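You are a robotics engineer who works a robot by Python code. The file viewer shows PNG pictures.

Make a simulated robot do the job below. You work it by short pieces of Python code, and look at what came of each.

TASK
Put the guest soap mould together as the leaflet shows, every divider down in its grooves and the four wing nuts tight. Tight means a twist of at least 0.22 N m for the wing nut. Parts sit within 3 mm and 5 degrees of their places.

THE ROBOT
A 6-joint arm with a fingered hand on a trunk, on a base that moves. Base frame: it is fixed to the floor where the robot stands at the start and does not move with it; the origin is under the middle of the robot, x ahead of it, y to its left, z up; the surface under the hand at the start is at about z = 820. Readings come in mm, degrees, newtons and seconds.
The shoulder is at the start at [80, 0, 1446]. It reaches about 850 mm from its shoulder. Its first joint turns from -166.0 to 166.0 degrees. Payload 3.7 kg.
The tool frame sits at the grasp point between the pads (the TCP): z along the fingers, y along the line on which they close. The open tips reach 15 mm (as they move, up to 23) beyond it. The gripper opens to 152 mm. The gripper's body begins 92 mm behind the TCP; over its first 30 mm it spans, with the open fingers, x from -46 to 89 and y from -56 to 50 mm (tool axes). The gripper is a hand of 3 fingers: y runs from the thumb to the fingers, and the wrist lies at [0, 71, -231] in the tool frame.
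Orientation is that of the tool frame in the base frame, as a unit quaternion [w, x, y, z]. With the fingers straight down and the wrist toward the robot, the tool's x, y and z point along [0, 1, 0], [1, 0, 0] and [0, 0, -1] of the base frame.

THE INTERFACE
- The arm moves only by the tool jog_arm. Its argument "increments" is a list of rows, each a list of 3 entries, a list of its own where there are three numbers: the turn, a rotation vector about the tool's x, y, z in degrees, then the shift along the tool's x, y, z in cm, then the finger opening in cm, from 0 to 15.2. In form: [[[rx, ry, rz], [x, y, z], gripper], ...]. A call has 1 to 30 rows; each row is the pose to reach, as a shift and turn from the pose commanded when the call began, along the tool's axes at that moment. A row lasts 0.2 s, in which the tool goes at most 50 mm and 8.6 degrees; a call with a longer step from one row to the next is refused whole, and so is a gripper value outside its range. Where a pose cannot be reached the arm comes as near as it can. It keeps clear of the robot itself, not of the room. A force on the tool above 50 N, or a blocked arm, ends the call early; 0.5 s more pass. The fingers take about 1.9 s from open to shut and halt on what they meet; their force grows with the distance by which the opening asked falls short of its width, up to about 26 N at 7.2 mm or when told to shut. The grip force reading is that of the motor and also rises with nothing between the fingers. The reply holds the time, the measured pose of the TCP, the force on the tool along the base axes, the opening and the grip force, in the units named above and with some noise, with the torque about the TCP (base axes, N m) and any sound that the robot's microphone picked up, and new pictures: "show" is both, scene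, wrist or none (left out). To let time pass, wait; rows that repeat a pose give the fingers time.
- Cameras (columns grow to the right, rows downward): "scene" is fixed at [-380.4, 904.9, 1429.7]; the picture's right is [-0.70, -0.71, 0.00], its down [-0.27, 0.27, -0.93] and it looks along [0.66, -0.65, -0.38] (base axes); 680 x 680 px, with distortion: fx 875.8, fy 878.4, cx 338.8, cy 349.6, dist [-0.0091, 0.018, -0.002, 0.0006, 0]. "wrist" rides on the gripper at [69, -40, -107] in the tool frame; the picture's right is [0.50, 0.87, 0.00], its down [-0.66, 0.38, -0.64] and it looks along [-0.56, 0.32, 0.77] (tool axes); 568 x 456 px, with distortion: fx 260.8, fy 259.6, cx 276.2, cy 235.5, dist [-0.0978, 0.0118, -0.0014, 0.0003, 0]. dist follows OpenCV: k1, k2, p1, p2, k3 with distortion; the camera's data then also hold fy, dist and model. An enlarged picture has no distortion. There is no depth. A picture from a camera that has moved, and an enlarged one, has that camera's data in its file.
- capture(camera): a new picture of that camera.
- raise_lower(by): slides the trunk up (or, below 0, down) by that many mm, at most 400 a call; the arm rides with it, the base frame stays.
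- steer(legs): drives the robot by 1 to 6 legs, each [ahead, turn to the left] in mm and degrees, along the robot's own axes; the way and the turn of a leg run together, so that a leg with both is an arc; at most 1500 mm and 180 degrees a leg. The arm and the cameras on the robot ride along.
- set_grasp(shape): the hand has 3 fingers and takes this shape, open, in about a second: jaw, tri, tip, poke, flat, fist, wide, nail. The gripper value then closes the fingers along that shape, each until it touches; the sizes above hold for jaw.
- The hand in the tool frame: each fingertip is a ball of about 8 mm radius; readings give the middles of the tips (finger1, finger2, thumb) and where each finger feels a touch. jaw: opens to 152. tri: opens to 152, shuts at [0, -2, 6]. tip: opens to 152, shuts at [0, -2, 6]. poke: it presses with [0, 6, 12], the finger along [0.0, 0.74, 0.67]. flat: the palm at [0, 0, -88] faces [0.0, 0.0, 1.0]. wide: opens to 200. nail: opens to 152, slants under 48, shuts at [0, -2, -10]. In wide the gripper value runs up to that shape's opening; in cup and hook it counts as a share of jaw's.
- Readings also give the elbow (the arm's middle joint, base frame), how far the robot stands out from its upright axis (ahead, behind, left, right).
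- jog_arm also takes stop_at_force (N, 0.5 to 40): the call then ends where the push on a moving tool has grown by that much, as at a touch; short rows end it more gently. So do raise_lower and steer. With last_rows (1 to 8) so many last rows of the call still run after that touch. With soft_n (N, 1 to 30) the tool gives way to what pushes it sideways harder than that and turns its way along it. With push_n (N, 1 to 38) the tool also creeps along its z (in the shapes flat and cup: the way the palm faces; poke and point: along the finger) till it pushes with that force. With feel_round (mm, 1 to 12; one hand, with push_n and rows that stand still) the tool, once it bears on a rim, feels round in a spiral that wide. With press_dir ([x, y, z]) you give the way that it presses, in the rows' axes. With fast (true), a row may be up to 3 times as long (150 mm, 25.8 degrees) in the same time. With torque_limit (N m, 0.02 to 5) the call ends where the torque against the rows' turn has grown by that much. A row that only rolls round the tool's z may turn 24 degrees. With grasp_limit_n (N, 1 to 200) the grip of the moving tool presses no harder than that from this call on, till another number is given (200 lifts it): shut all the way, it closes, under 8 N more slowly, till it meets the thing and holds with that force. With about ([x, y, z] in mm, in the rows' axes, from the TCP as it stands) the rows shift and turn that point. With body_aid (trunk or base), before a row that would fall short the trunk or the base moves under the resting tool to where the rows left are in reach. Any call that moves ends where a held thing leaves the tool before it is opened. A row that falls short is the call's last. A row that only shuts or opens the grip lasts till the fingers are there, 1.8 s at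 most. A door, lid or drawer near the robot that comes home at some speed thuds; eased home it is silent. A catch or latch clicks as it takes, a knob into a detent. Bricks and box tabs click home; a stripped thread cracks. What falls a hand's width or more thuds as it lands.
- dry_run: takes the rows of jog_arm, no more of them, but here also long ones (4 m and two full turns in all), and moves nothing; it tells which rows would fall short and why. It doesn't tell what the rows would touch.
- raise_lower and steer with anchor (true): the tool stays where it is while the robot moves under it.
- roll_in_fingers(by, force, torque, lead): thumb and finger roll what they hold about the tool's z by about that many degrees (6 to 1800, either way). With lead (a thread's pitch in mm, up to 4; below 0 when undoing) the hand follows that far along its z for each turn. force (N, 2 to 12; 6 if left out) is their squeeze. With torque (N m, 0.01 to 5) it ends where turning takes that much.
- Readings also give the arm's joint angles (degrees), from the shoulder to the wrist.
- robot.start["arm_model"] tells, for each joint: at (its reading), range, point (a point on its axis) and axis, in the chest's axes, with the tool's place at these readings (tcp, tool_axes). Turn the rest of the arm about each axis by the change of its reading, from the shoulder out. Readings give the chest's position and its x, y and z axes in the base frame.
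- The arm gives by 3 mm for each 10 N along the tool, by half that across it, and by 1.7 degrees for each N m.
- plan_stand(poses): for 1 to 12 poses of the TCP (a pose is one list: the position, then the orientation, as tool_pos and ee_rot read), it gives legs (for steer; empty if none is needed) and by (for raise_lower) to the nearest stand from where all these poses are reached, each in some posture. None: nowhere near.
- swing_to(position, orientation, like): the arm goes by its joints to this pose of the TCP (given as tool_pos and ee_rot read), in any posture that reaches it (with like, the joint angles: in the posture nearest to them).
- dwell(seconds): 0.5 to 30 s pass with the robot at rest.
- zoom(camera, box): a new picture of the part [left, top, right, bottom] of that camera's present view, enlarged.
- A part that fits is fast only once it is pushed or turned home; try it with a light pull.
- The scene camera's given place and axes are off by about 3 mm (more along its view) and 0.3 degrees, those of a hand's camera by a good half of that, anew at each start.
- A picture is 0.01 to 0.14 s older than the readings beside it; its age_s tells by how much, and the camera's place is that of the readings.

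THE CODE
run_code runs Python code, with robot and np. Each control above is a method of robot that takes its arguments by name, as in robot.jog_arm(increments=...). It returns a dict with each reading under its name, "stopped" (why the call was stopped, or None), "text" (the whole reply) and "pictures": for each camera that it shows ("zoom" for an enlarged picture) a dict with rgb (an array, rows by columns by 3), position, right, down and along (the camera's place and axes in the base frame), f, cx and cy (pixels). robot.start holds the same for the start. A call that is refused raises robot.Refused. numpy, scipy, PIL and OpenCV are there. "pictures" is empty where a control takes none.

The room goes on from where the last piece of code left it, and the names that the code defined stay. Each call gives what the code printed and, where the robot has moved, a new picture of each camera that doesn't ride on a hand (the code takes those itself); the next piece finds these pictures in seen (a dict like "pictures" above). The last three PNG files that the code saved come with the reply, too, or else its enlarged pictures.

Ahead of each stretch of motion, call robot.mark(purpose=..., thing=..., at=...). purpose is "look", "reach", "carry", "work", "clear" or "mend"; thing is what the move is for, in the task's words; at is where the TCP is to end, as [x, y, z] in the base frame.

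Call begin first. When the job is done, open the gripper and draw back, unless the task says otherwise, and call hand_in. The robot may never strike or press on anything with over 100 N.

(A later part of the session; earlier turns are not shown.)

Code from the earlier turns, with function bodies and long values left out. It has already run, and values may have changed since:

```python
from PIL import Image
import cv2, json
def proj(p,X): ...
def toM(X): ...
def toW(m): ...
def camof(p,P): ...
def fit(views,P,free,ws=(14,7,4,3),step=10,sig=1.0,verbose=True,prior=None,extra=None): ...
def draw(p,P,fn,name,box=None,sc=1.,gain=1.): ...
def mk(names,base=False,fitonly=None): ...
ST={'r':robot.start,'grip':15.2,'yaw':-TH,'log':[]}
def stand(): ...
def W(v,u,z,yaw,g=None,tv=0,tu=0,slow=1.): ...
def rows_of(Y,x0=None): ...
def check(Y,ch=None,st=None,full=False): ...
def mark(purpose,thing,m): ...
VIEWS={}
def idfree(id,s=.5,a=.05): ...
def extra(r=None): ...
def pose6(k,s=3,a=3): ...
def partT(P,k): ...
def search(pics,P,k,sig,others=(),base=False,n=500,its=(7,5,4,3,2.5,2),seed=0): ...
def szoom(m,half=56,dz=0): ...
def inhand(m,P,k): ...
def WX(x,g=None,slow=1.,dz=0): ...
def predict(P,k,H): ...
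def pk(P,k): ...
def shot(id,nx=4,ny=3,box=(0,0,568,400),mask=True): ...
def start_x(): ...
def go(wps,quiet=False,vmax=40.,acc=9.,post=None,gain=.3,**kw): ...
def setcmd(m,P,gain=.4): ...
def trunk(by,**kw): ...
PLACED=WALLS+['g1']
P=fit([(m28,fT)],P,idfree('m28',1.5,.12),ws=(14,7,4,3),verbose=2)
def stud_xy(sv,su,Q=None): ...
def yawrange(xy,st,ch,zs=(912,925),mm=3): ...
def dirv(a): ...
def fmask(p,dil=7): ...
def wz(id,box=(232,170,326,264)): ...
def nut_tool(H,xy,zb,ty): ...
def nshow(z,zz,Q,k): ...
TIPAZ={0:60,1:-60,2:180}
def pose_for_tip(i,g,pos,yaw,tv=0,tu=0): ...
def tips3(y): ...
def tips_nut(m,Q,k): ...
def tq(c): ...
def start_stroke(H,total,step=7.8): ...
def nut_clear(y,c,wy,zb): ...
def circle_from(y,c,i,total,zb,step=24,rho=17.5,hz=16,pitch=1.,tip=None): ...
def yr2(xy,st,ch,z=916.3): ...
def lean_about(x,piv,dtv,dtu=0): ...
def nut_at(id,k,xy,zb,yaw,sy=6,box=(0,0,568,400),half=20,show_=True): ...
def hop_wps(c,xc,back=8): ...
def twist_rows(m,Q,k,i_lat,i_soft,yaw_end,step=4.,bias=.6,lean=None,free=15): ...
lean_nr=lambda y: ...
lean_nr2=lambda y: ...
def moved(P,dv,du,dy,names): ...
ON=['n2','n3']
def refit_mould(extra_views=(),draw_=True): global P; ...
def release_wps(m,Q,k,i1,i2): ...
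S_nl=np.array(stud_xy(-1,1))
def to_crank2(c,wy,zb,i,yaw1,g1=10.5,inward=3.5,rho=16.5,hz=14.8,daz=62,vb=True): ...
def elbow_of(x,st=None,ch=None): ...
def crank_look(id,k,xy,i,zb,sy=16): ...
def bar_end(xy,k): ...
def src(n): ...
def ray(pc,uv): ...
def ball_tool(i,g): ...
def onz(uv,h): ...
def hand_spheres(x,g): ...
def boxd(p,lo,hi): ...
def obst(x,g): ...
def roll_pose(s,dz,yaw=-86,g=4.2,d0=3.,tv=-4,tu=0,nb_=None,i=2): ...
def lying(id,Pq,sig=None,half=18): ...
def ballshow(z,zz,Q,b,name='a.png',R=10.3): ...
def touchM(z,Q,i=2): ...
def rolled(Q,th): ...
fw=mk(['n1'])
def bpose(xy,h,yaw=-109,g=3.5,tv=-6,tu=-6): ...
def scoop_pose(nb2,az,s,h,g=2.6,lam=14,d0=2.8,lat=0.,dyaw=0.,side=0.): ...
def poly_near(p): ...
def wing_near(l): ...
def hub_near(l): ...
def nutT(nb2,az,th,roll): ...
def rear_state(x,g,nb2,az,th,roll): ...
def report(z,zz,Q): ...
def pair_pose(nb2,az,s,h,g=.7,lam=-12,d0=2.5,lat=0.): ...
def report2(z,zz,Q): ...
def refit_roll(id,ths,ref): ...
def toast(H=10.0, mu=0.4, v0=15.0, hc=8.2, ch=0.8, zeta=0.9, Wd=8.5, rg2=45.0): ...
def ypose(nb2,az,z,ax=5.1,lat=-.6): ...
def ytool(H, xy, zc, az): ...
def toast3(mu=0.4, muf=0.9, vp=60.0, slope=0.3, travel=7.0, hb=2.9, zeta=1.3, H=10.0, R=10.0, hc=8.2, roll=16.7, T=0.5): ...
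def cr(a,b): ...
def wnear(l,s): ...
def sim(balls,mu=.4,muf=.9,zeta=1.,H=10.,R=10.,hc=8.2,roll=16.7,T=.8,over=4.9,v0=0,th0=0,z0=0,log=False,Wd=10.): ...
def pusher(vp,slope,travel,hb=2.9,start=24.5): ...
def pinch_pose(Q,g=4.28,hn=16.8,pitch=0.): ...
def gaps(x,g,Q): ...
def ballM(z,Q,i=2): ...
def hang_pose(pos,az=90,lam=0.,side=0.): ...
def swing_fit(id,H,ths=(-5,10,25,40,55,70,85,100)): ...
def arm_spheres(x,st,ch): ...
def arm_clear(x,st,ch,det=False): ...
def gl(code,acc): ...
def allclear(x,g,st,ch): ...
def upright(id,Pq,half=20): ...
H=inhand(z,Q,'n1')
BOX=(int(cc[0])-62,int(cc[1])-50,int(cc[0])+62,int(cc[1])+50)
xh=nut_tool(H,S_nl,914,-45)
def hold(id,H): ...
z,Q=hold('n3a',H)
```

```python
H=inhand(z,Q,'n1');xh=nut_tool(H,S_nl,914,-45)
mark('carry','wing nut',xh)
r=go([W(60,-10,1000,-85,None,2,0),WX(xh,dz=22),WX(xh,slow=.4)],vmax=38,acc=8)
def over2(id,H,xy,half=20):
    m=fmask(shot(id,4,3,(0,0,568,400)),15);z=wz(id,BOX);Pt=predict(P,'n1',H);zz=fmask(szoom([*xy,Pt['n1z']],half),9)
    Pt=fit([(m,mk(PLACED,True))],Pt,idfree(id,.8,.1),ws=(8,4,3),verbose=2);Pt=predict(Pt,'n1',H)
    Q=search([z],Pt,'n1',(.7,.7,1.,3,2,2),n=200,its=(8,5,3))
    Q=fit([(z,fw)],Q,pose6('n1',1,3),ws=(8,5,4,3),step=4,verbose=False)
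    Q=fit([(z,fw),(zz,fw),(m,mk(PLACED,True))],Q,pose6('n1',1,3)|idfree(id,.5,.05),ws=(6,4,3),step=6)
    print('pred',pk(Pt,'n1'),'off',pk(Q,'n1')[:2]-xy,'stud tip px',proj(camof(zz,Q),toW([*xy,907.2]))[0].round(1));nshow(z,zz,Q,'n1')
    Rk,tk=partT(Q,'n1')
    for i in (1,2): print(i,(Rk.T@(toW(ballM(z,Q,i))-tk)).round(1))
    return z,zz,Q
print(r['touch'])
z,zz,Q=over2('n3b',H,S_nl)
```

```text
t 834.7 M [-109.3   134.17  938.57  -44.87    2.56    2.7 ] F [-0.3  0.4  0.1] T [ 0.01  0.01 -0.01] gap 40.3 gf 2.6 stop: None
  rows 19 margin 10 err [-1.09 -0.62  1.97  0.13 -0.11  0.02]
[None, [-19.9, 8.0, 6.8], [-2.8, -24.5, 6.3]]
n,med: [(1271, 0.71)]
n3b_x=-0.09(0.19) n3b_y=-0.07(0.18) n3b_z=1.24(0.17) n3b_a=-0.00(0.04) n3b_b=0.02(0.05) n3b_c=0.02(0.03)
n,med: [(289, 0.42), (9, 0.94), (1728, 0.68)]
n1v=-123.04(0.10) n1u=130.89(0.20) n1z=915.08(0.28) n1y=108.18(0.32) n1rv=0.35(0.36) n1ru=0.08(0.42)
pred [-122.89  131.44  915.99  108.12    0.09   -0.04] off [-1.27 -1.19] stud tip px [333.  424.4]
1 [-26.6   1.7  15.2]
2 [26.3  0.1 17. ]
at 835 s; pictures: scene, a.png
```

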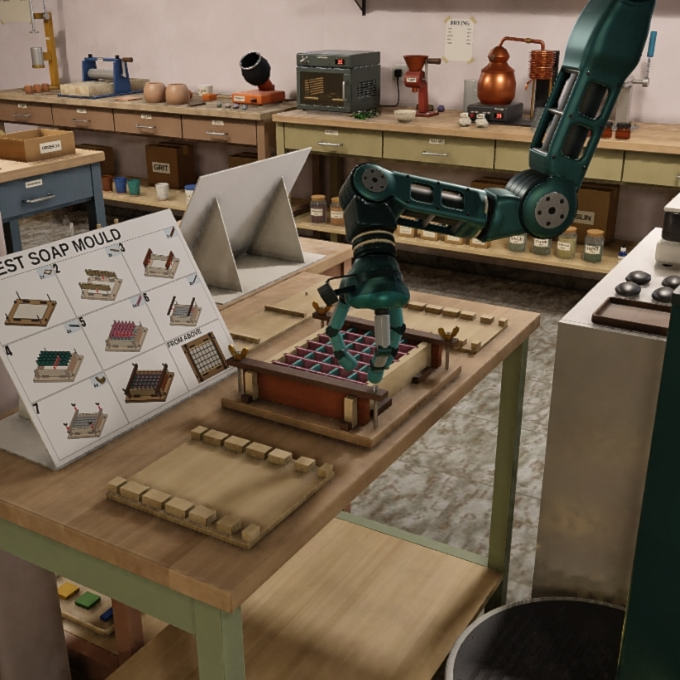

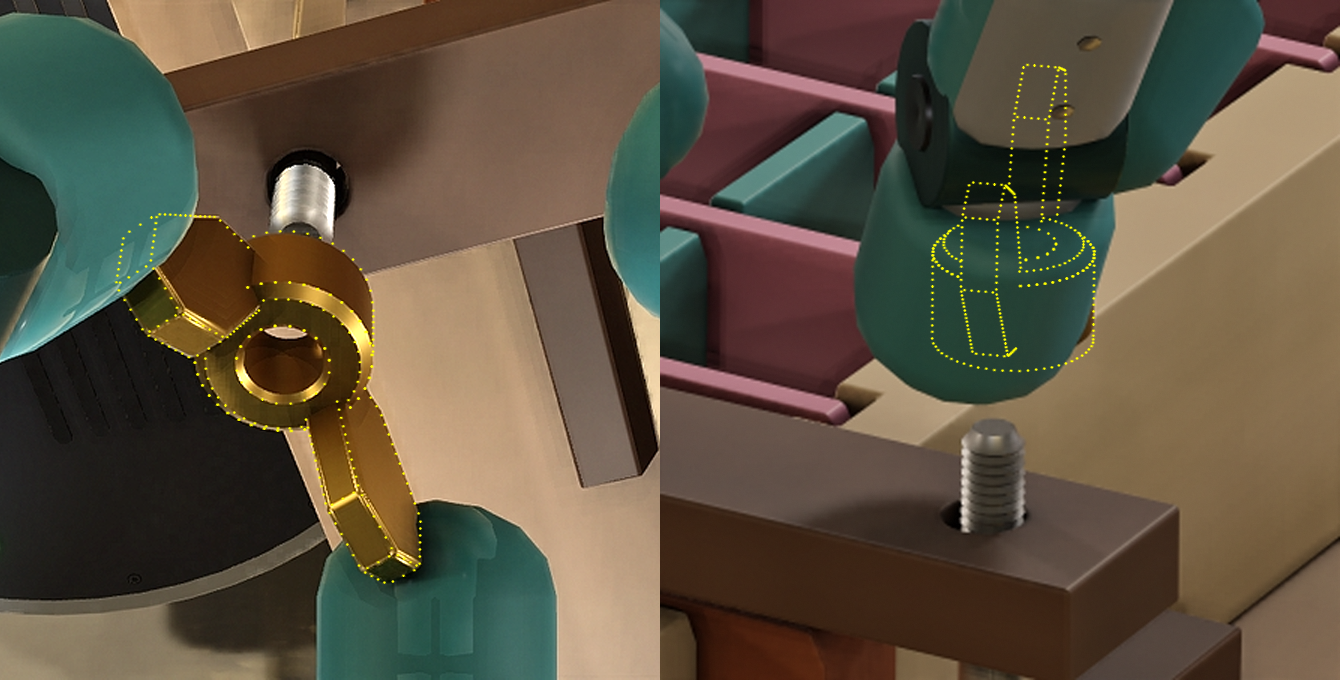

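```python
pc=camof(z,Q);im=z['rgb'].copy()
for h in (894.7,900,905.5):
    for q in proj(pc,np.array([toW([*(S_nl+3*dirv(a)),h]) for a in range(0,360,12)])): cv2.circle(im,(int(round(q[0])),int(round(q[1]))),1,(255,0,0),-1)
Image.fromarray(cv2.resize(im[60:260,160:360],None,fx=4,fy=4,interpolation=cv2.INTER_CUBIC)).save('a.png');print(im.shape,S_nl)
```

```text
(453, 568, 3) [-121.77  132.08]
at 835 s; pictures: a.png
```

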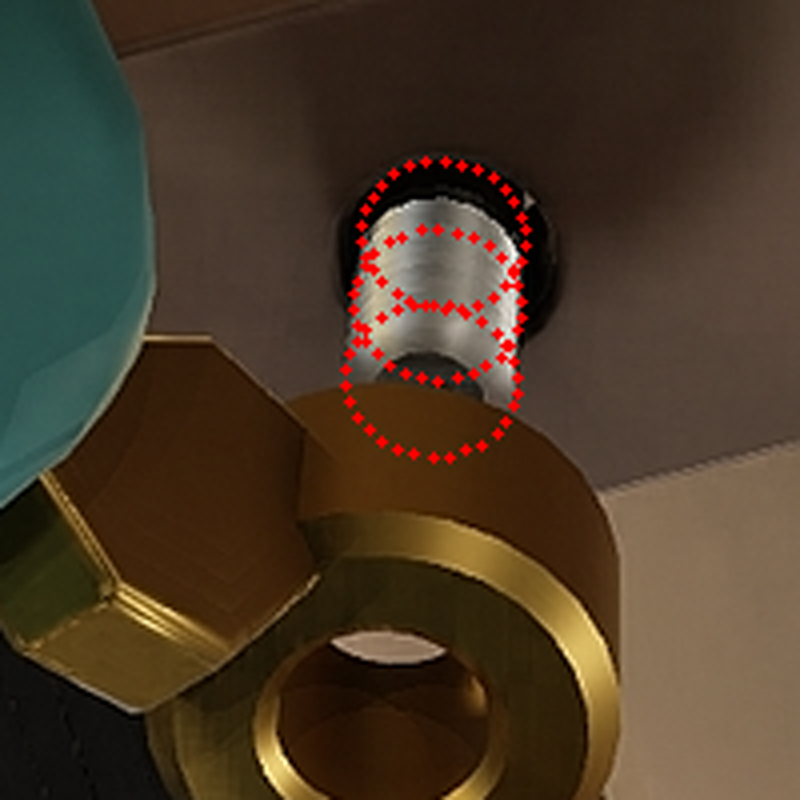

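```python
H=inhand(z,Q,'n1');setcmd(z,Q,.75)
ps=[nut_tool(H,S_nl,zb,-45) for zb in (909.5,904,900,897)]
mark('carry','wing nut',ps[-1])
r=go([WX(ps[0],slow=.045),WX(ps[1],slow=.035),WX(ps[2],slow=.04),WX(ps[3],slow=.022)],stop_at_force=1.5)
print(r['touch'])
def on2(id,H,xy,half=20):
    z=wz(id,BOX);Pt=predict(P,'n1',H);zz=fmask(szoom([*xy,Pt['n1z']+4],half),9);m=fmask(shot(id,4,3,(0,0,568,400)),15)
    Pt=fit([(m,mk(PLACED,True))],Pt,idfree(id,.8,.1),ws=(8,4,3),verbose=2);Pt=predict(Pt,'n1',H)
    Q=search([z],Pt,'n1',(.7,.7,1.,3,3,3),n=200,its=(8,5,3))
    Q=fit([(z,fw)],Q,pose6('n1',1,3),ws=(8,5,4,3),step=4,verbose=False)
    Q=fit([(z,fw),(zz,fw),(m,mk(PLACED,True))],Q,pose6('n1',1,3)|idfree(id,.5,.05),ws=(6,4,3),step=6)
    print('pred',pk(Pt,'n1'),'off',pk(Q,'n1')[:2]-xy);nshow(z,zz,Q,'n1')
    Rk,tk=partT(Q,'n1')
    for i in range(3): print(i,(Rk.T@(toW(ballM(z,Q,i))-tk)).round(1))
    return z,zz,Q
z,zz,Q=on2('n3c',H,S_nl)
```

```text
visual tool [-109.53  133.44  937.46  -44.86    2.61    2.68] minus fused [-0.23 -0.73 -1.11  0.01  0.05 -0.02] minus chain [-0.99 -1.17  0.27  0.1  -0.03 -0.  ]
t 836.9 M [-107.96  135.98  927.72  -44.97    2.95    2.94] F [-0.3  0.4 -0.4] T [-0.05  0.03  0.02] gap 40.2 gf 2.2 stop: stopped in row 9: the force on the tool changed by as much as was asked; the commanded pose now lies on the row's line, as far along as the tool got
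  rows 13 margin 16 err [ 0.4   1.46 -0.01  0.03  0.03  0.09]
[None, [-21.3, 7.9, 5.3], [-2.7, -24.3, 5.3]]
n,med: [(1294, 0.69)]
n3c_x=-0.40(0.17) n3c_y=0.09(0.16) n3c_z=1.11(0.16) n3c_a=0.01(0.03) n3c_b=0.07(0.04) n3c_c=0.01(0.03)
n,med: [(286, 0.4), (24, 1.05), (1752, 0.66)]
n1v=-122.03(0.09) n1u=132.93(0.17) n1z=904.97(0.16) n1y=107.74(0.31) n1rv=1.63(0.36) n1ru=0.03(0.42)
pred [-121.35  133.57  905.24  108.07   -0.06   -0.07] off [-0.27  0.85]
0 [ -3.7 -40.4  19.2]
1 [-26.4   2.3  14.4]
2 [26.   0.6 16.4]
at 837 s; pictures: scene, a.png
```

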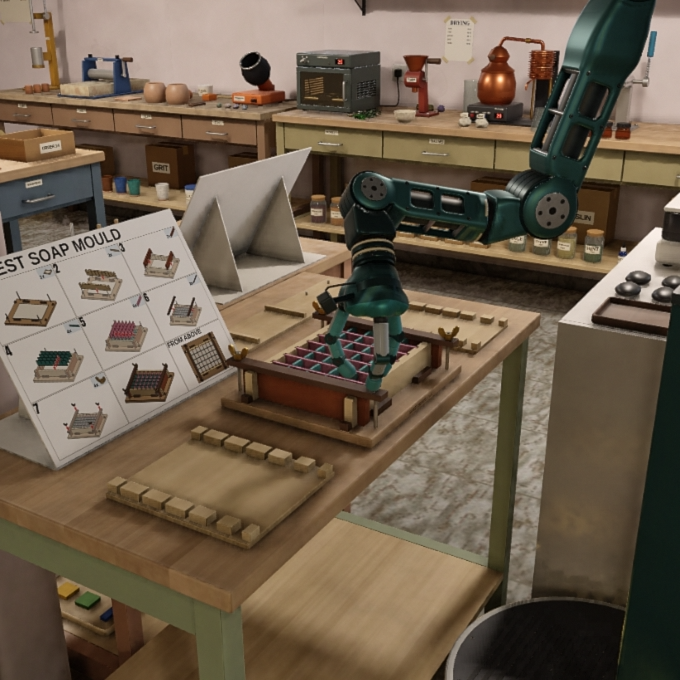

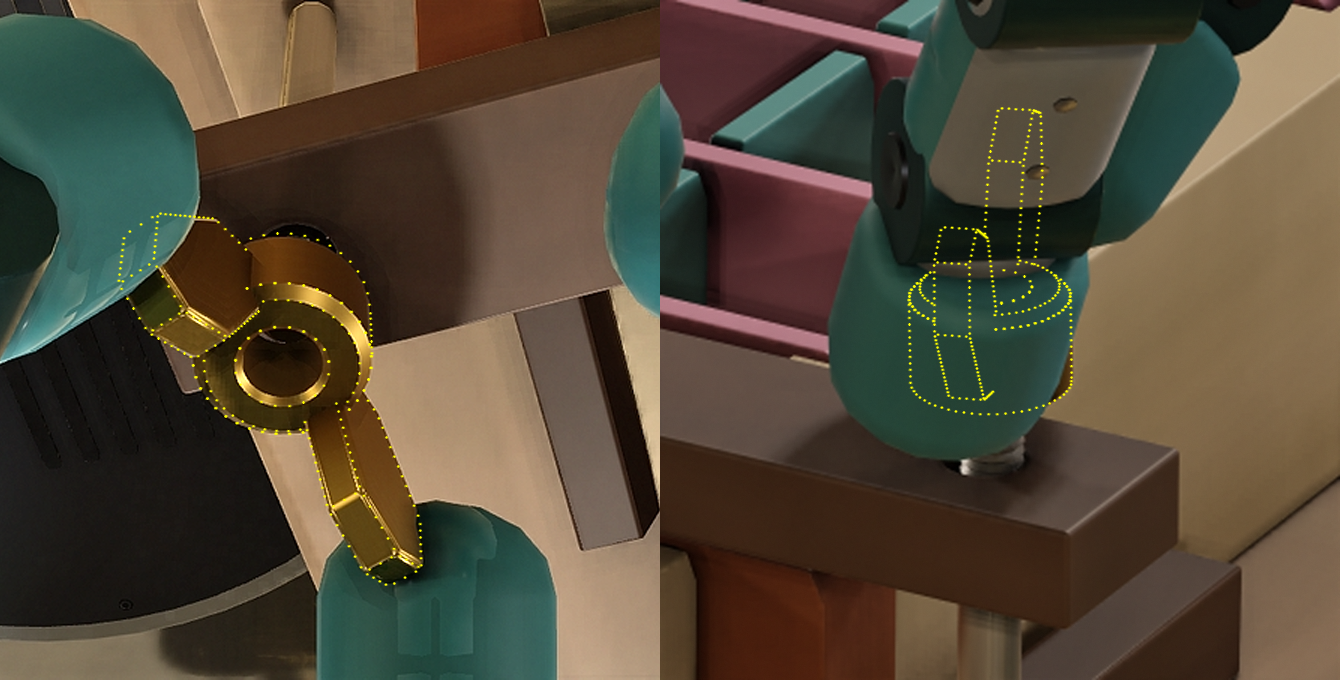

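```python
setcmd(z,Q,.8)
ps=[nut_tool(H,S_nl,zb,-45) for zb in (904.6,902.5,900,897)];print(start_x(),ps[0])
mark('carry','wing nut',ps[-1])
r=go([WX(ps[0],slow=.03),WX(ps[1],slow=.035),WX(ps[2],slow=.035),WX(ps[3],slow=.022)],stop_at_force=1.5)
print(r['touch'])
z,zz,Q=on2('n3d',H,S_nl)
```

```text
visual tool [-108.42  135.24  926.83  -44.91    3.03    2.94] minus fused [-0.46 -0.75 -0.88  0.06  0.08 -0.  ] minus chain [-0.06  0.72 -0.89  0.09  0.11  0.08]
[-108.41  135.09  927.01  -44.96    2.97    2.89] [-108.37  134.52  927.06  -45.      2.92    2.86]
t 839.1 M [-108.34  135.42  920.57  -44.88    2.92    2.9 ] F [-0.4 -0.3  1.9] T [-0.06 -0.   -0.01] gap 40.2 gf 2.1 stop: stopped in row 8: the force on the tool changed by as much as was asked; the commanded pose now lies on the row's line, as far along as the tool got
  rows 8 margin 18 err [ 0.02  0.9  -0.01  0.12  0.    0.04]
[None, [-21.2, 8.0, 5.5], [-3.7, -23.3, 6.1]]
n,med: [(1282, 0.68)]
n3d_x=-0.11(0.16) n3d_y=0.52(0.16) n3d_z=0.77(0.15) n3d_a=0.06(0.03) n3d_b=0.04(0.04) n3d_c=0.07(0.03)
n,med: [(294, 0.43), (16, 0.7), (1736, 0.64)]
n1v=-121.83(0.09) n1u=132.07(0.18) n1z=898.43(0.18) n1y=107.67(0.33) n1rv=-0.22(0.35) n1ru=0.24(0.42)
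pred [-121.73  132.97  898.11  108.16   -0.02   -0.03] off [-0.07 -0.01]
0 [ -3.4 -40.7  17.8]
1 [-26.1   2.1  14.3]
2 [26.3  0.4 16.3]
at 839 s; pictures: scene, a.png
```

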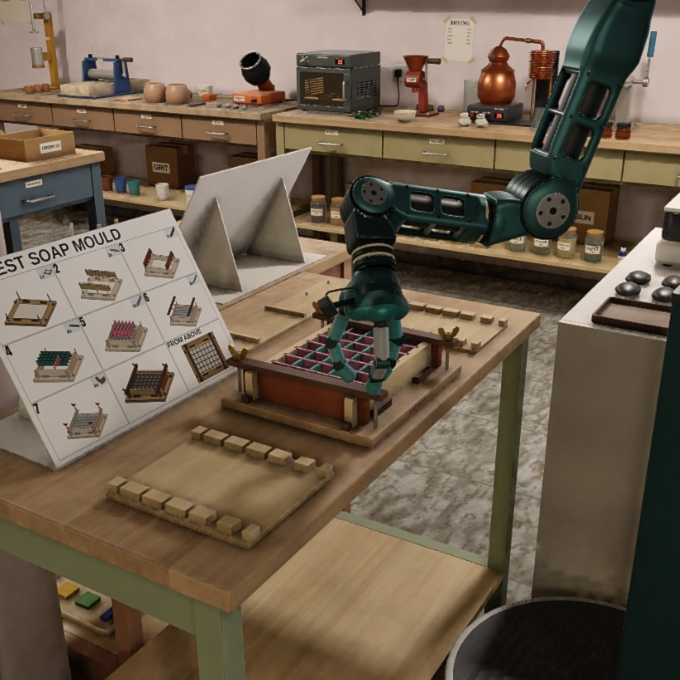

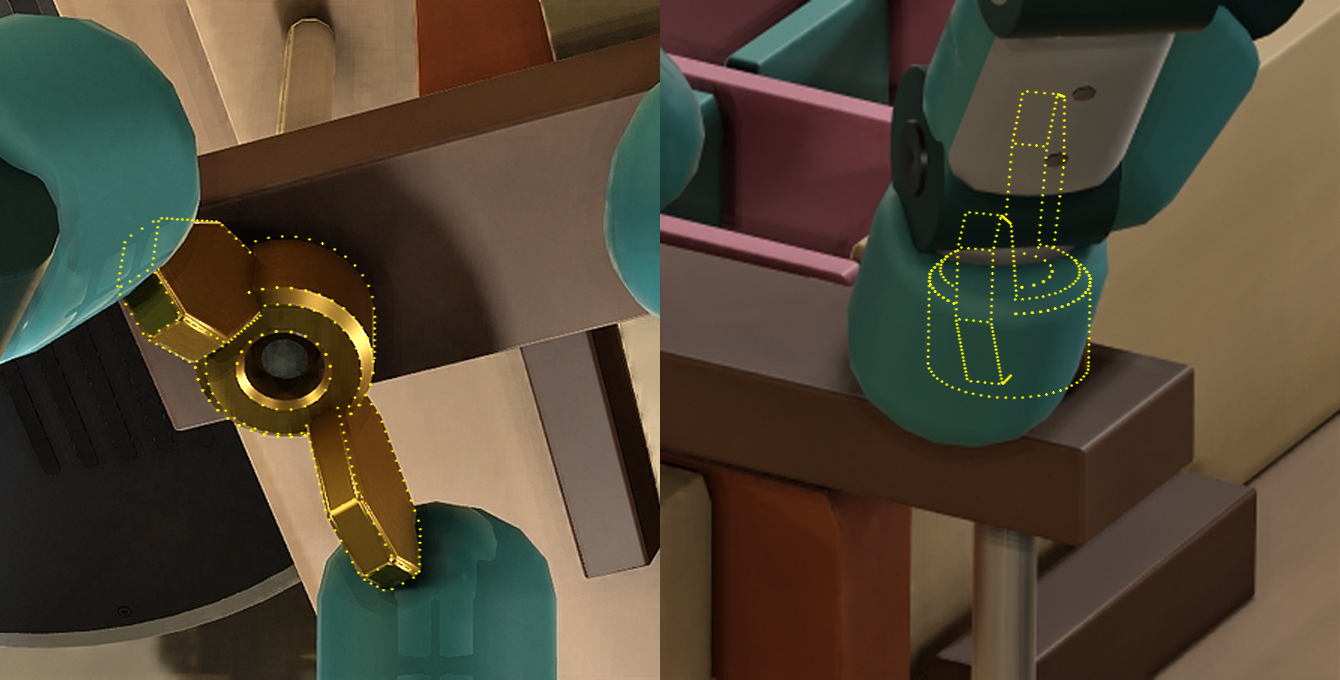

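```python
H=inhand(z,Q,'n1');y_start=Q['n1y']
r=start_stroke(H,65)
z,zz,Q=on2('n3e',H,S_nl)
```

```text
11 rows; min margin 13.0 at row 10; max joint step 9
t 841.8 M [-114.26  121.7   919.56 -110.11    3.85   -1.23] F [-0.9 -1.6  2.4] T [0.   0.04 0.08] gap 39.3 gf 4.2 stop: None
  rows 11 margin 13 err [-0.55  0.71 -1.03 -0.11  0.02  0.21]
fingertips: [[18.1, 11.3, 4.5], [-23.1, 12.3, 6.4], [0.2, -28.9, 6.0]] | touch: [-, [-21.8, 8.0, 6.1], [-2.8, -23.8, 5.9]] | joint angles: [-55.4, -0.4, 0.0, 103.1, 9.6, -63.5, 159.2]
n,med: [(941, 0.7)]
n3e_x=0.52(0.15) n3e_y=-0.56(0.18) n3e_z=0.26(0.18) n3e_a=-0.02(0.06) n3e_b=-0.03(0.05) n3e_c=0.01(0.03)
n,med: [(290, 0.47), (382, 0.41), (1318, 0.68)]
n1v=-121.80(0.06) n1u=132.13(0.07) n1z=898.23(0.03) n1y=44.47(0.26) n1rv=-0.01(0.25) n1ru=0.05(0.17)
pred [-122.18  132.75  897.89   42.48    0.05    0.12] off [-0.04  0.05]
0 [ -4.5 -37.1  16.7]
1 [-24.6   3.3  13.5]
2 [26.5 -0.4 15.5]
at 842 s; pictures: scene, a.png
```

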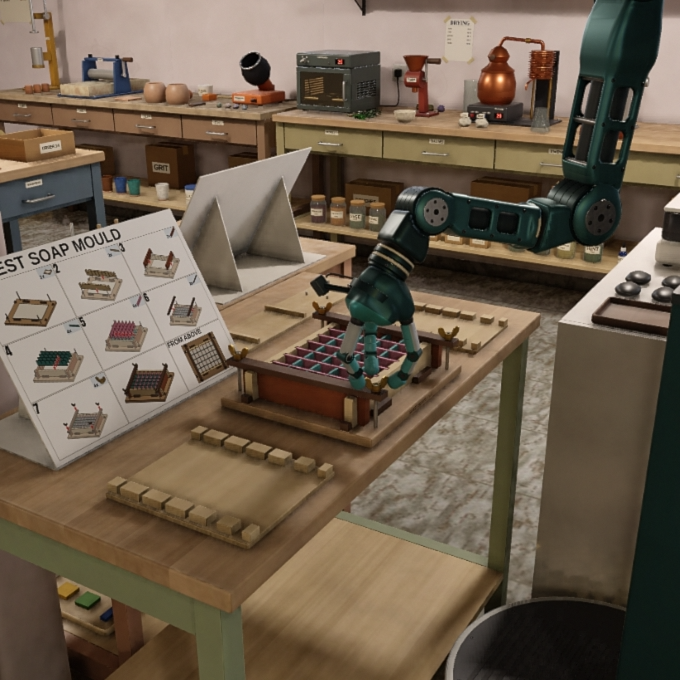

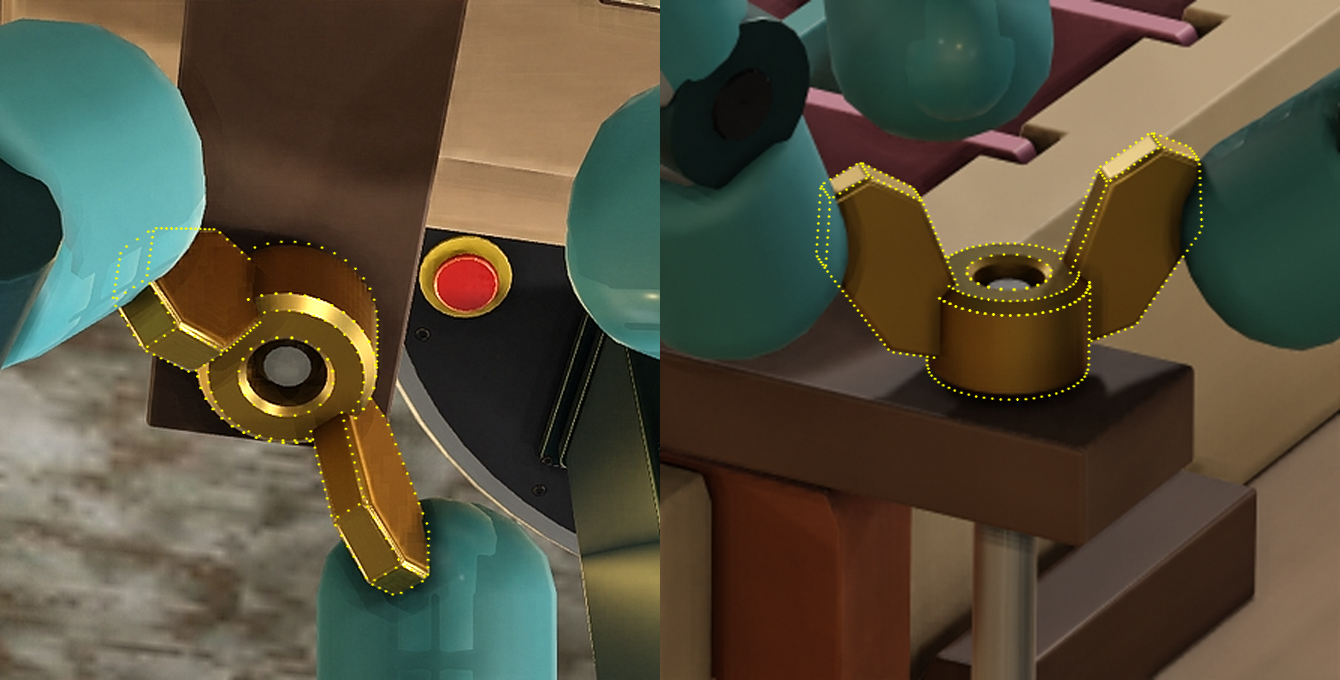

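```python
setcmd(z,Q,.7);c=pk(Q,'n1')[:2];wy=Q['n1y'];zb=Q['n1z'];print(c,wy,zb)
def pinch_to_crank(c,wy,zb,yaw1,i=2,inward=2.2,rho=17,hz=15.3,daz=62):
    x0=start_x();y0=np.r_[x0+[0,0,1.2,0,0,0],5.1];t0=tips3(y0)[i];Y=[y0]
    c2=c-inward*dirv(yaw1+TIPAZ[i]);az=np.degrees(np.arctan2(*(t0[:2]-c2)[::-1]));a1=wy+daz;r0=np.linalg.norm(t0[:2]-c2);print(az,r0,a1)
    gs=(6.2,7.4,8.6,9.7,10.5,10.5,10.5);ss=(.07,.22,.39,.56,.73,.89,1.);ks=(.1,.32,.55,.75,.9,.98,1.);rs=(r0+1,r0+.5,r0-1.5,r0-4.5,rho+4.5,rho+2,rho+.5)
    for s,g,k,r_ in zip(ss,gs,ks,rs):
        o=x0[3:]*(1-s)+np.array([yaw1,0,0])*s
        Y.append(np.r_[pose_for_tip(i,g,np.r_[c2+r_*dirv(az+(a1-az)*k),t0[2]*(1-k)+k*(zb+hz)],*o),g])
    return np.array(Y),c2
Y1,c2=pinch_to_crank(c,wy,zb,-64)
for y in Y1: print(y.round(1),nut_clear(y,c,wy,zb),[g[1] for g in gaps(y[:6],y[6],Q)],tips3(y)[:,2].round(0))
Y2=circle_from(Y1[-1],c2,2,460,zb,step=23,rho=16.8,hz=16);Y=np.vstack([Y1,Y2]);check(Y)
print(robot.dry_run(increments=rows_of(Y,start_x()))['text'].split('\n')[0])
st,ch=stand()
print(min((min(allclear(y[:6],y[6],st,ch).items(),key=lambda a:a[1]) for y in Y),key=lambda a:a[1]))
print(yawrange(S_nl,st,ch))
```

```text
visual tool [-113.87  121.3   919.05 -110.15    3.82   -1.23] minus fused [ 0.38 -0.39 -0.51 -0.04 -0.03  0.  ] minus chain [ 0.38 -0.39 -0.51 -0.04 -0.03  0.  ]
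[-121.8   132.13] 44.467534681799215 898.2272771267952
50.471937515617284 29.66061398286926 106.46753468179921
[-114.   121.4  920.4 -110.1    3.8   -1.2    5.1] [np.float64(40.6), np.float64(12.2), np.float64(10.8)] [np.float64(33.0), np.float64(4.4), np.float64(2.9)] [916. 912. 915.]
[-115.5  118.1  920.4 -106.9    3.6   -1.1    6.2] [np.float64(47.5), np.float64(21.1), np.float64(11.6)] [np.float64(39.9), np.float64(13.2), np.float64(3.8)] [917. 912. 914.]
[-117.9  113.7  920.5 -100.     3.    -1.     7.4] [np.float64(54.6), np.float64(33.2), np.float64(12.3)] [np.float64(46.9), np.float64(25.3), np.float64(4.6)] [917. 913. 914.]
[-118.7  106.8  920.6  -92.1    2.3   -0.7    8.6] [np.float64(63.4), np.float64(46.8), np.float64(13.7)] [np.float64(55.7), np.float64(38.8), np.float64(5.7)] [917. 913. 914.]
[-116.5   98.8  920.5  -84.3    1.7   -0.5    9.7] [np.float64(73.5), np.float64(60.1), np.float64(15.0)] [np.float64(65.7), np.float64(52.1), np.float64(6.8)] [916. 913. 914.]
[-110.8   92.2  920.2  -76.5    1.    -0.3   10.5] [np.float64(82.7), np.float64(71.3), np.float64(12.9)] [np.float64(74.9), np.float64(63.3), np.float64(5.3)] [915. 914. 914.]
[-104.2   91.7  919.8  -69.1    0.4   -0.1   10.5] [np.float64(85.1), np.float64(74.4), np.float64(10.6)] [np.float64(77.2), np.float64(66.3), np.float64(2.9)] [914. 914. 914.]
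[-99.1  92.3 919.5 -64.    0.    0.   10.5] [np.float64(86.9), np.float64(76.5), np.float64(9.2)] [np.float64(79.0), np.float64(68.3), np.float64(1.5)] [914. 914. 914.]
29 rows; min margin 12.9 at row 0; max joint step 10
every row is in reach
('base', np.float64(63.67645767581092))
(-116, -22)
at 842 s; pictures: scene
```

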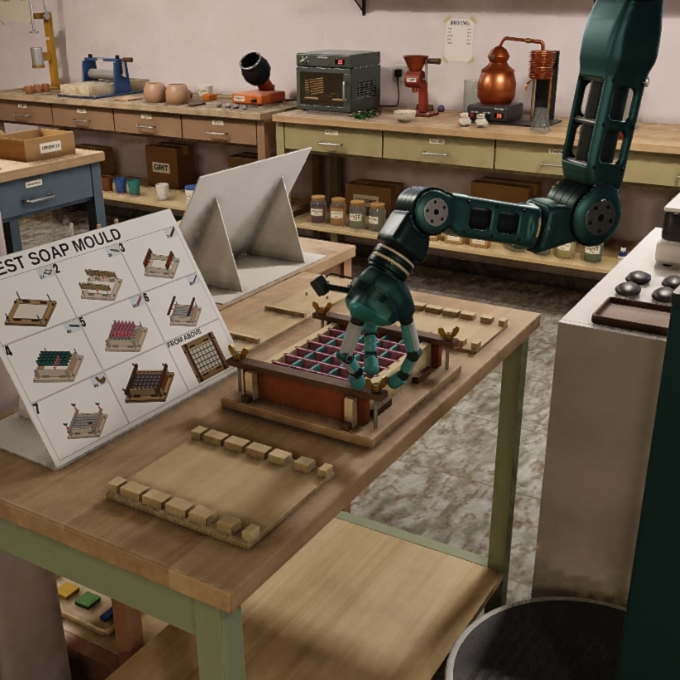

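```python
mark('work','wing nut',Y[-1])
r=go(Y,grasp_limit_n=40);extra()
m,zz,Q=crank_look('n3f','n1',S_nl,2,zb-1.2);print(pk(Q,'n1'))
```

```text
t 847.8 M [-77.38  77.87 919.68 -63.76  -0.21   0.03] F [-0.2 -0.1  0.1] T [0.02 0.01 0.01] gap 105.2 gf 0.0 stop: None
  rows 29 margin 13 err [ 0.11  0.47  0.73  0.24 -0.21  0.03]
fingertips: [[52.0, 29.2, 4.8], [-52.5, 29.9, 5.9], [0.5, -61.4, 5.7]] | joint angles: [-36.2, 8.0, 0.0, 93.0, 40.0, -94.5, 102.0]
az 3.5 rho 17.7
n,med: [(38, 1.16), (234, 0.93)]
n1v=-122.00(0.15) n1u=132.15(0.27) n1z=896.86(0.15) n1y=-54.53(0.16)
tips [[107.4, 52.9, 16.4], [91.0, -50.3, 15.2], [9.6, 16.9, 15.4]]
[-122.    132.15  896.86  -54.53    0.      0.  ]
at 848 s; pictures: scene, a.png
```

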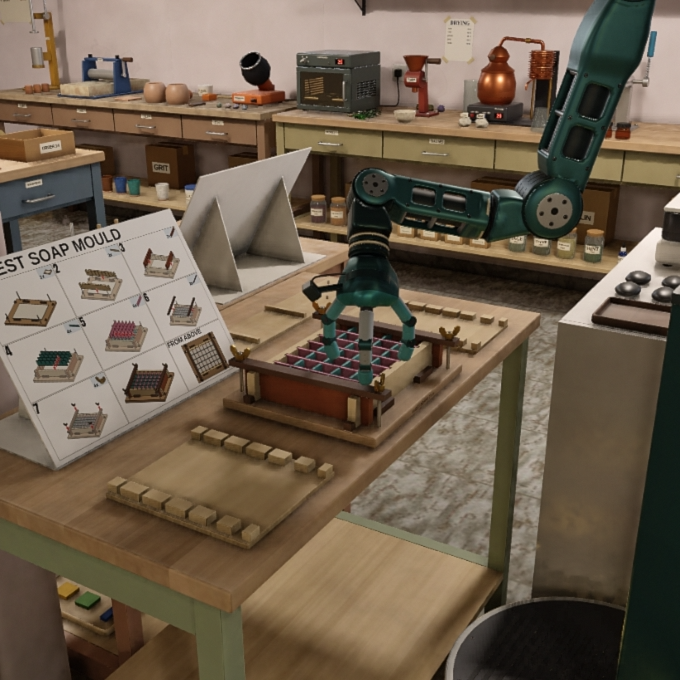

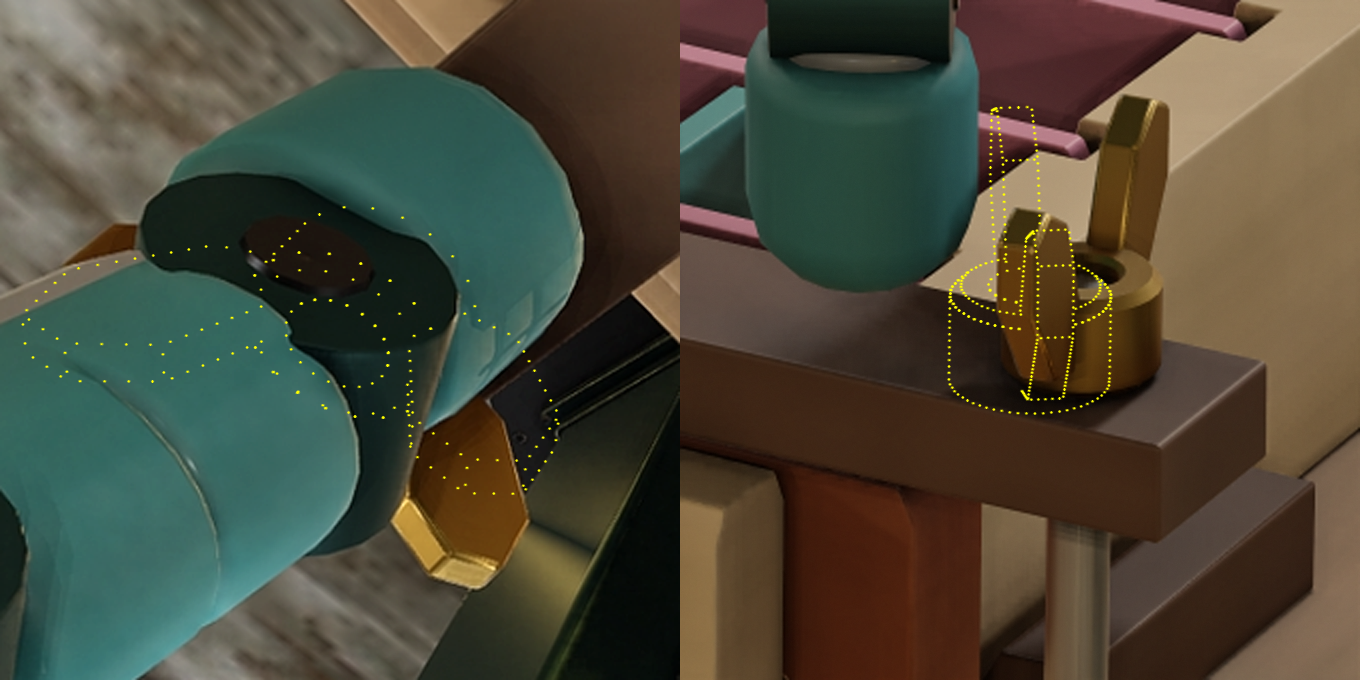

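```python
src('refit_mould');print(ON);print(r['text'])
zz=szoom([0,0,870],230);Image.fromarray(zz['rgb']).save('a.png')
zz=szoom([*S_nl,900],40);Image.fromarray(zz['rgb']).save('b.png')
Image.fromarray(m['rgb']).save('c.png')
```

```text
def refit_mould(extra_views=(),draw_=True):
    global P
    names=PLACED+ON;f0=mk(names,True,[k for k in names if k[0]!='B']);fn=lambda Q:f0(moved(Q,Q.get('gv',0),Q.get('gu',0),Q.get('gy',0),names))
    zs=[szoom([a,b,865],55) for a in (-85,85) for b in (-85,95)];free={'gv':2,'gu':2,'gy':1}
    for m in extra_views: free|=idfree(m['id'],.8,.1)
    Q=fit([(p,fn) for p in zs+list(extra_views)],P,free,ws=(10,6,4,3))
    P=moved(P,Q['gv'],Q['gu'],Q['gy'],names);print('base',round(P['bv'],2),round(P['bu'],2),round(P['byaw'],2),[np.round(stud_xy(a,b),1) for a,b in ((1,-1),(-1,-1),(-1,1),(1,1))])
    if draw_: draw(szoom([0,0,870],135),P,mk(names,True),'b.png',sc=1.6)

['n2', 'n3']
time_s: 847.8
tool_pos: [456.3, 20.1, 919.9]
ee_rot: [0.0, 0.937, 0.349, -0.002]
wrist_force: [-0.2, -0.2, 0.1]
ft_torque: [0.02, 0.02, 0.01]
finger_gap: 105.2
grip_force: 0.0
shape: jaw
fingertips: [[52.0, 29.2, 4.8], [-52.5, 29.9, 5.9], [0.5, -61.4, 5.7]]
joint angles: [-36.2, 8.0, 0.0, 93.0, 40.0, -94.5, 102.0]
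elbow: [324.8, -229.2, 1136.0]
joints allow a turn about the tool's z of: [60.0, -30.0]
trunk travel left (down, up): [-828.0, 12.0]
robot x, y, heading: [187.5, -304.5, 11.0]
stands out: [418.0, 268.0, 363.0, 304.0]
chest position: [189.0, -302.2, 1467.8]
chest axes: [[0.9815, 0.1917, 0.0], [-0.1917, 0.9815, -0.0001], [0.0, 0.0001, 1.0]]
at 848 s; pictures: a.png, b.png
```

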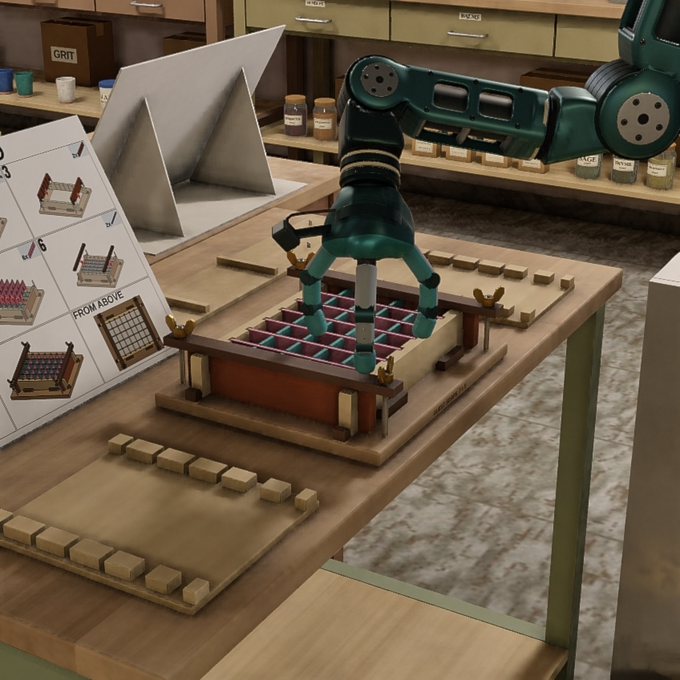

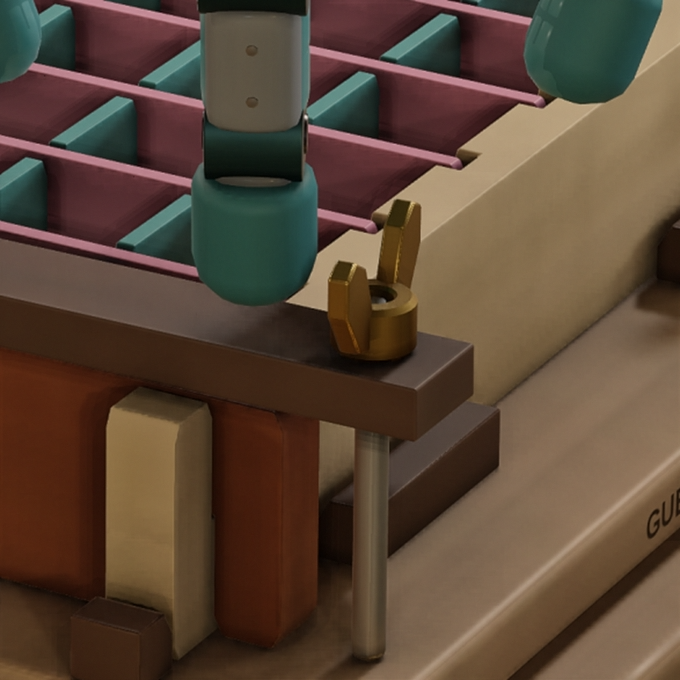

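```python
P_before=dict(P);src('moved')
names=PLACED+ON;f0=mk(names,True,[k for k in names if k[0]!='B']);fn=lambda Q:f0(moved(Q,Q.get('gv',0),Q.get('gu',0),Q.get('gy',0),names))
zs=[szoom([a,b,865],55) for a in (-85,85) for b in (-85,95)]
res=[]
for g0 in ((0,0,0),(-3,0,1),(-3,-2,.5),(-4,0,0),(-2,0,1.5)):
    Qm=fit([(p,fn) for p in zs],dict(P,gv=g0[0],gu=g0[1],gy=g0[2]),{'gv':5,'gu':5,'gy':3},ws=(20,12,7,4,3));res.append(Qm)
```

```text
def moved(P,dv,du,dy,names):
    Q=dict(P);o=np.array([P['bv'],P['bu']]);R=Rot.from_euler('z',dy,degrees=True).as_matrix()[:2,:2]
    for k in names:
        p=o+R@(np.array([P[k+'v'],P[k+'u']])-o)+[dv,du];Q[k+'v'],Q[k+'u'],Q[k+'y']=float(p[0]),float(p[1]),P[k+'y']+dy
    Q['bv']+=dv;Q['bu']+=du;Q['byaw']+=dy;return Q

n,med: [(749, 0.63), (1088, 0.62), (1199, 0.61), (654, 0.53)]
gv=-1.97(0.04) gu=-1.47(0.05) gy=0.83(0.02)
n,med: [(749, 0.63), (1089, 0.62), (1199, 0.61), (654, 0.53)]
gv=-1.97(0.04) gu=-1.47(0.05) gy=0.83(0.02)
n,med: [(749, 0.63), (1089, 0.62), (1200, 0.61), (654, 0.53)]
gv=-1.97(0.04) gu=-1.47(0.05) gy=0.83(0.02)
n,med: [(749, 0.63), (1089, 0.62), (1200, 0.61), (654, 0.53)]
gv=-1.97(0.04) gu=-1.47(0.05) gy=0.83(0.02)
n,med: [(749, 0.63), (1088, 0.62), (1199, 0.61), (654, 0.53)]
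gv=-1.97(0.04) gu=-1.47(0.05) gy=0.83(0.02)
at 848 s; pictures: 2537_zoom.png, 2538_zoom.png, 2539_zoom.png
```

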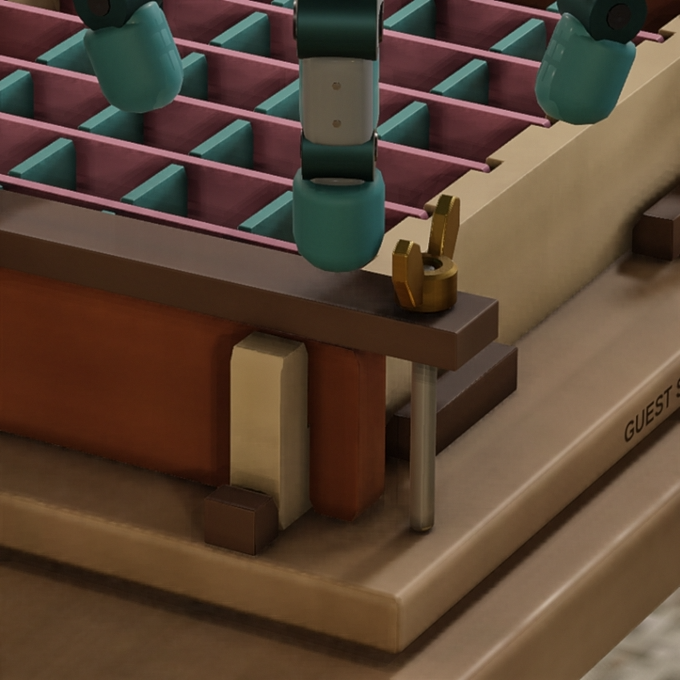

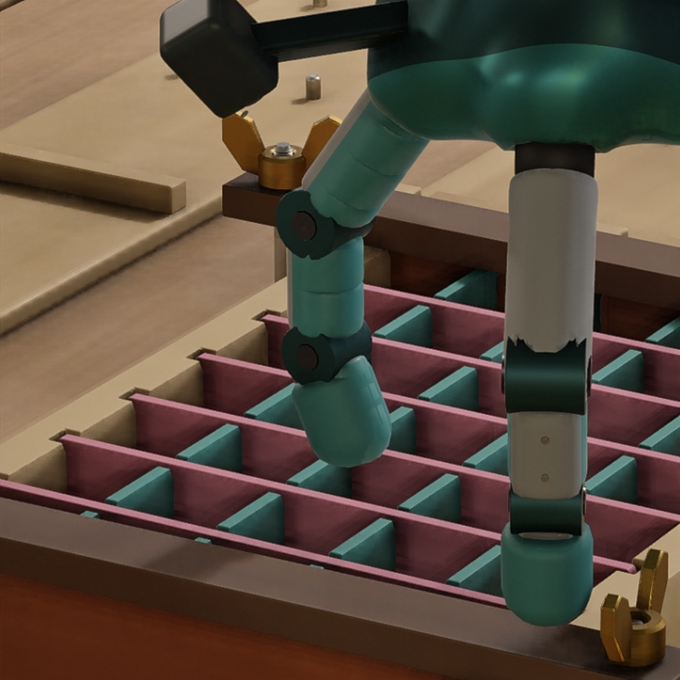

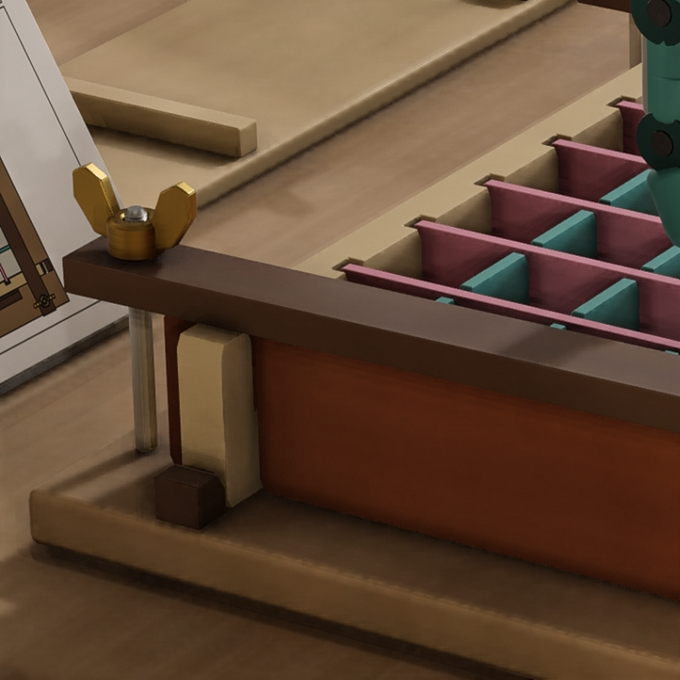

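```python
for k,v in zip(('v','u','z','y','rv','ru'),(126.5,130.4,894.5,3.6,0.,0.)): P['n4'+k]=v
ON.append('n4');names=PLACED+ON
P=moved(P,Qm['gv'],Qm['gu'],Qm['gy'],names);refit_mould(draw_=False)
S_nl0=S_nl.copy();S_nl=np.array(stud_xy(-1,1));S_fl=np.array(stud_xy(1,1));print(S_nl,S_fl)
zz=fmask(szoom([*S_nl,905],18),9);Pt=dict(P,n1v=S_nl[0],n1u=S_nl[1],n1z=897.,n1y=-78.,n1rv=0.,n1ru=0.)
Q=search([zz],Pt,'n1',(.3,.1,.7,10,.01,.01),n=200,its=(7,5,3,2));Q.update(n1u=S_nl[1],n1rv=0,n1ru=0)
Q=fit([(zz,fw)],Q,{'n1v':.5,'n1z':1.5,'n1y':8},ws=(5,4,3),step=3);draw(zz,Q,fw,'b.png',sc=1.2,gain=1.3)
m=fmask(shot('n3g',4,3,(0,0,568,400)),11);Q=fit([(m,mk(PLACED+['n1'],True,PLACED))],Q,idfree('n3g',.8,.1),ws=(8,4,3),verbose=2);tips_nut(m,Q,'n1')
Image.fromarray(m['rgb']).resize((1136,800)).save('a.png')
for k in ('n2','n3','n4'): print(k,pk(P,k))
```

```text
n,med: [(753, 0.61), (1094, 0.62), (1193, 0.6), (745, 0.56)]
gv=0.00(0.04) gu=-0.02(0.05) gy=-0.00(0.02)
base -0.51 5.14 0.34 [array([ 124.5, -118.5]), array([-124.1, -120. ]), array([-125.5,  128.8]), array([123. , 130.3])]
[-125.53  128.8 ] [123.05 130.27]
n,med: [(764, 0.53)]
n1v=-125.68(0.02) n1z=897.95(0.02) n1y=-82.55(0.10)
n,med: [(1483, 0.82)]
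n3g_x=0.44(0.15) n3g_y=0.36(0.12) n3g_z=0.47(0.10) n3g_a=0.16(0.03) n3g_b=0.02(0.04) n3g_c=0.01(0.03)
tips [[68.2, 100.1, 16.5], [102.5, 1.4, 15.4], [-1.0, 22.2, 15.9]]
n2 [ 124.23 -118.08  894.35 -158.77    0.      0.  ]
n3 [-124.2  -119.59  894.5  -137.99    0.      0.  ]
n4 [122.73 130.71 894.5    4.43   0.     0.  ]
at 848 s; pictures: b.png, a.png
```

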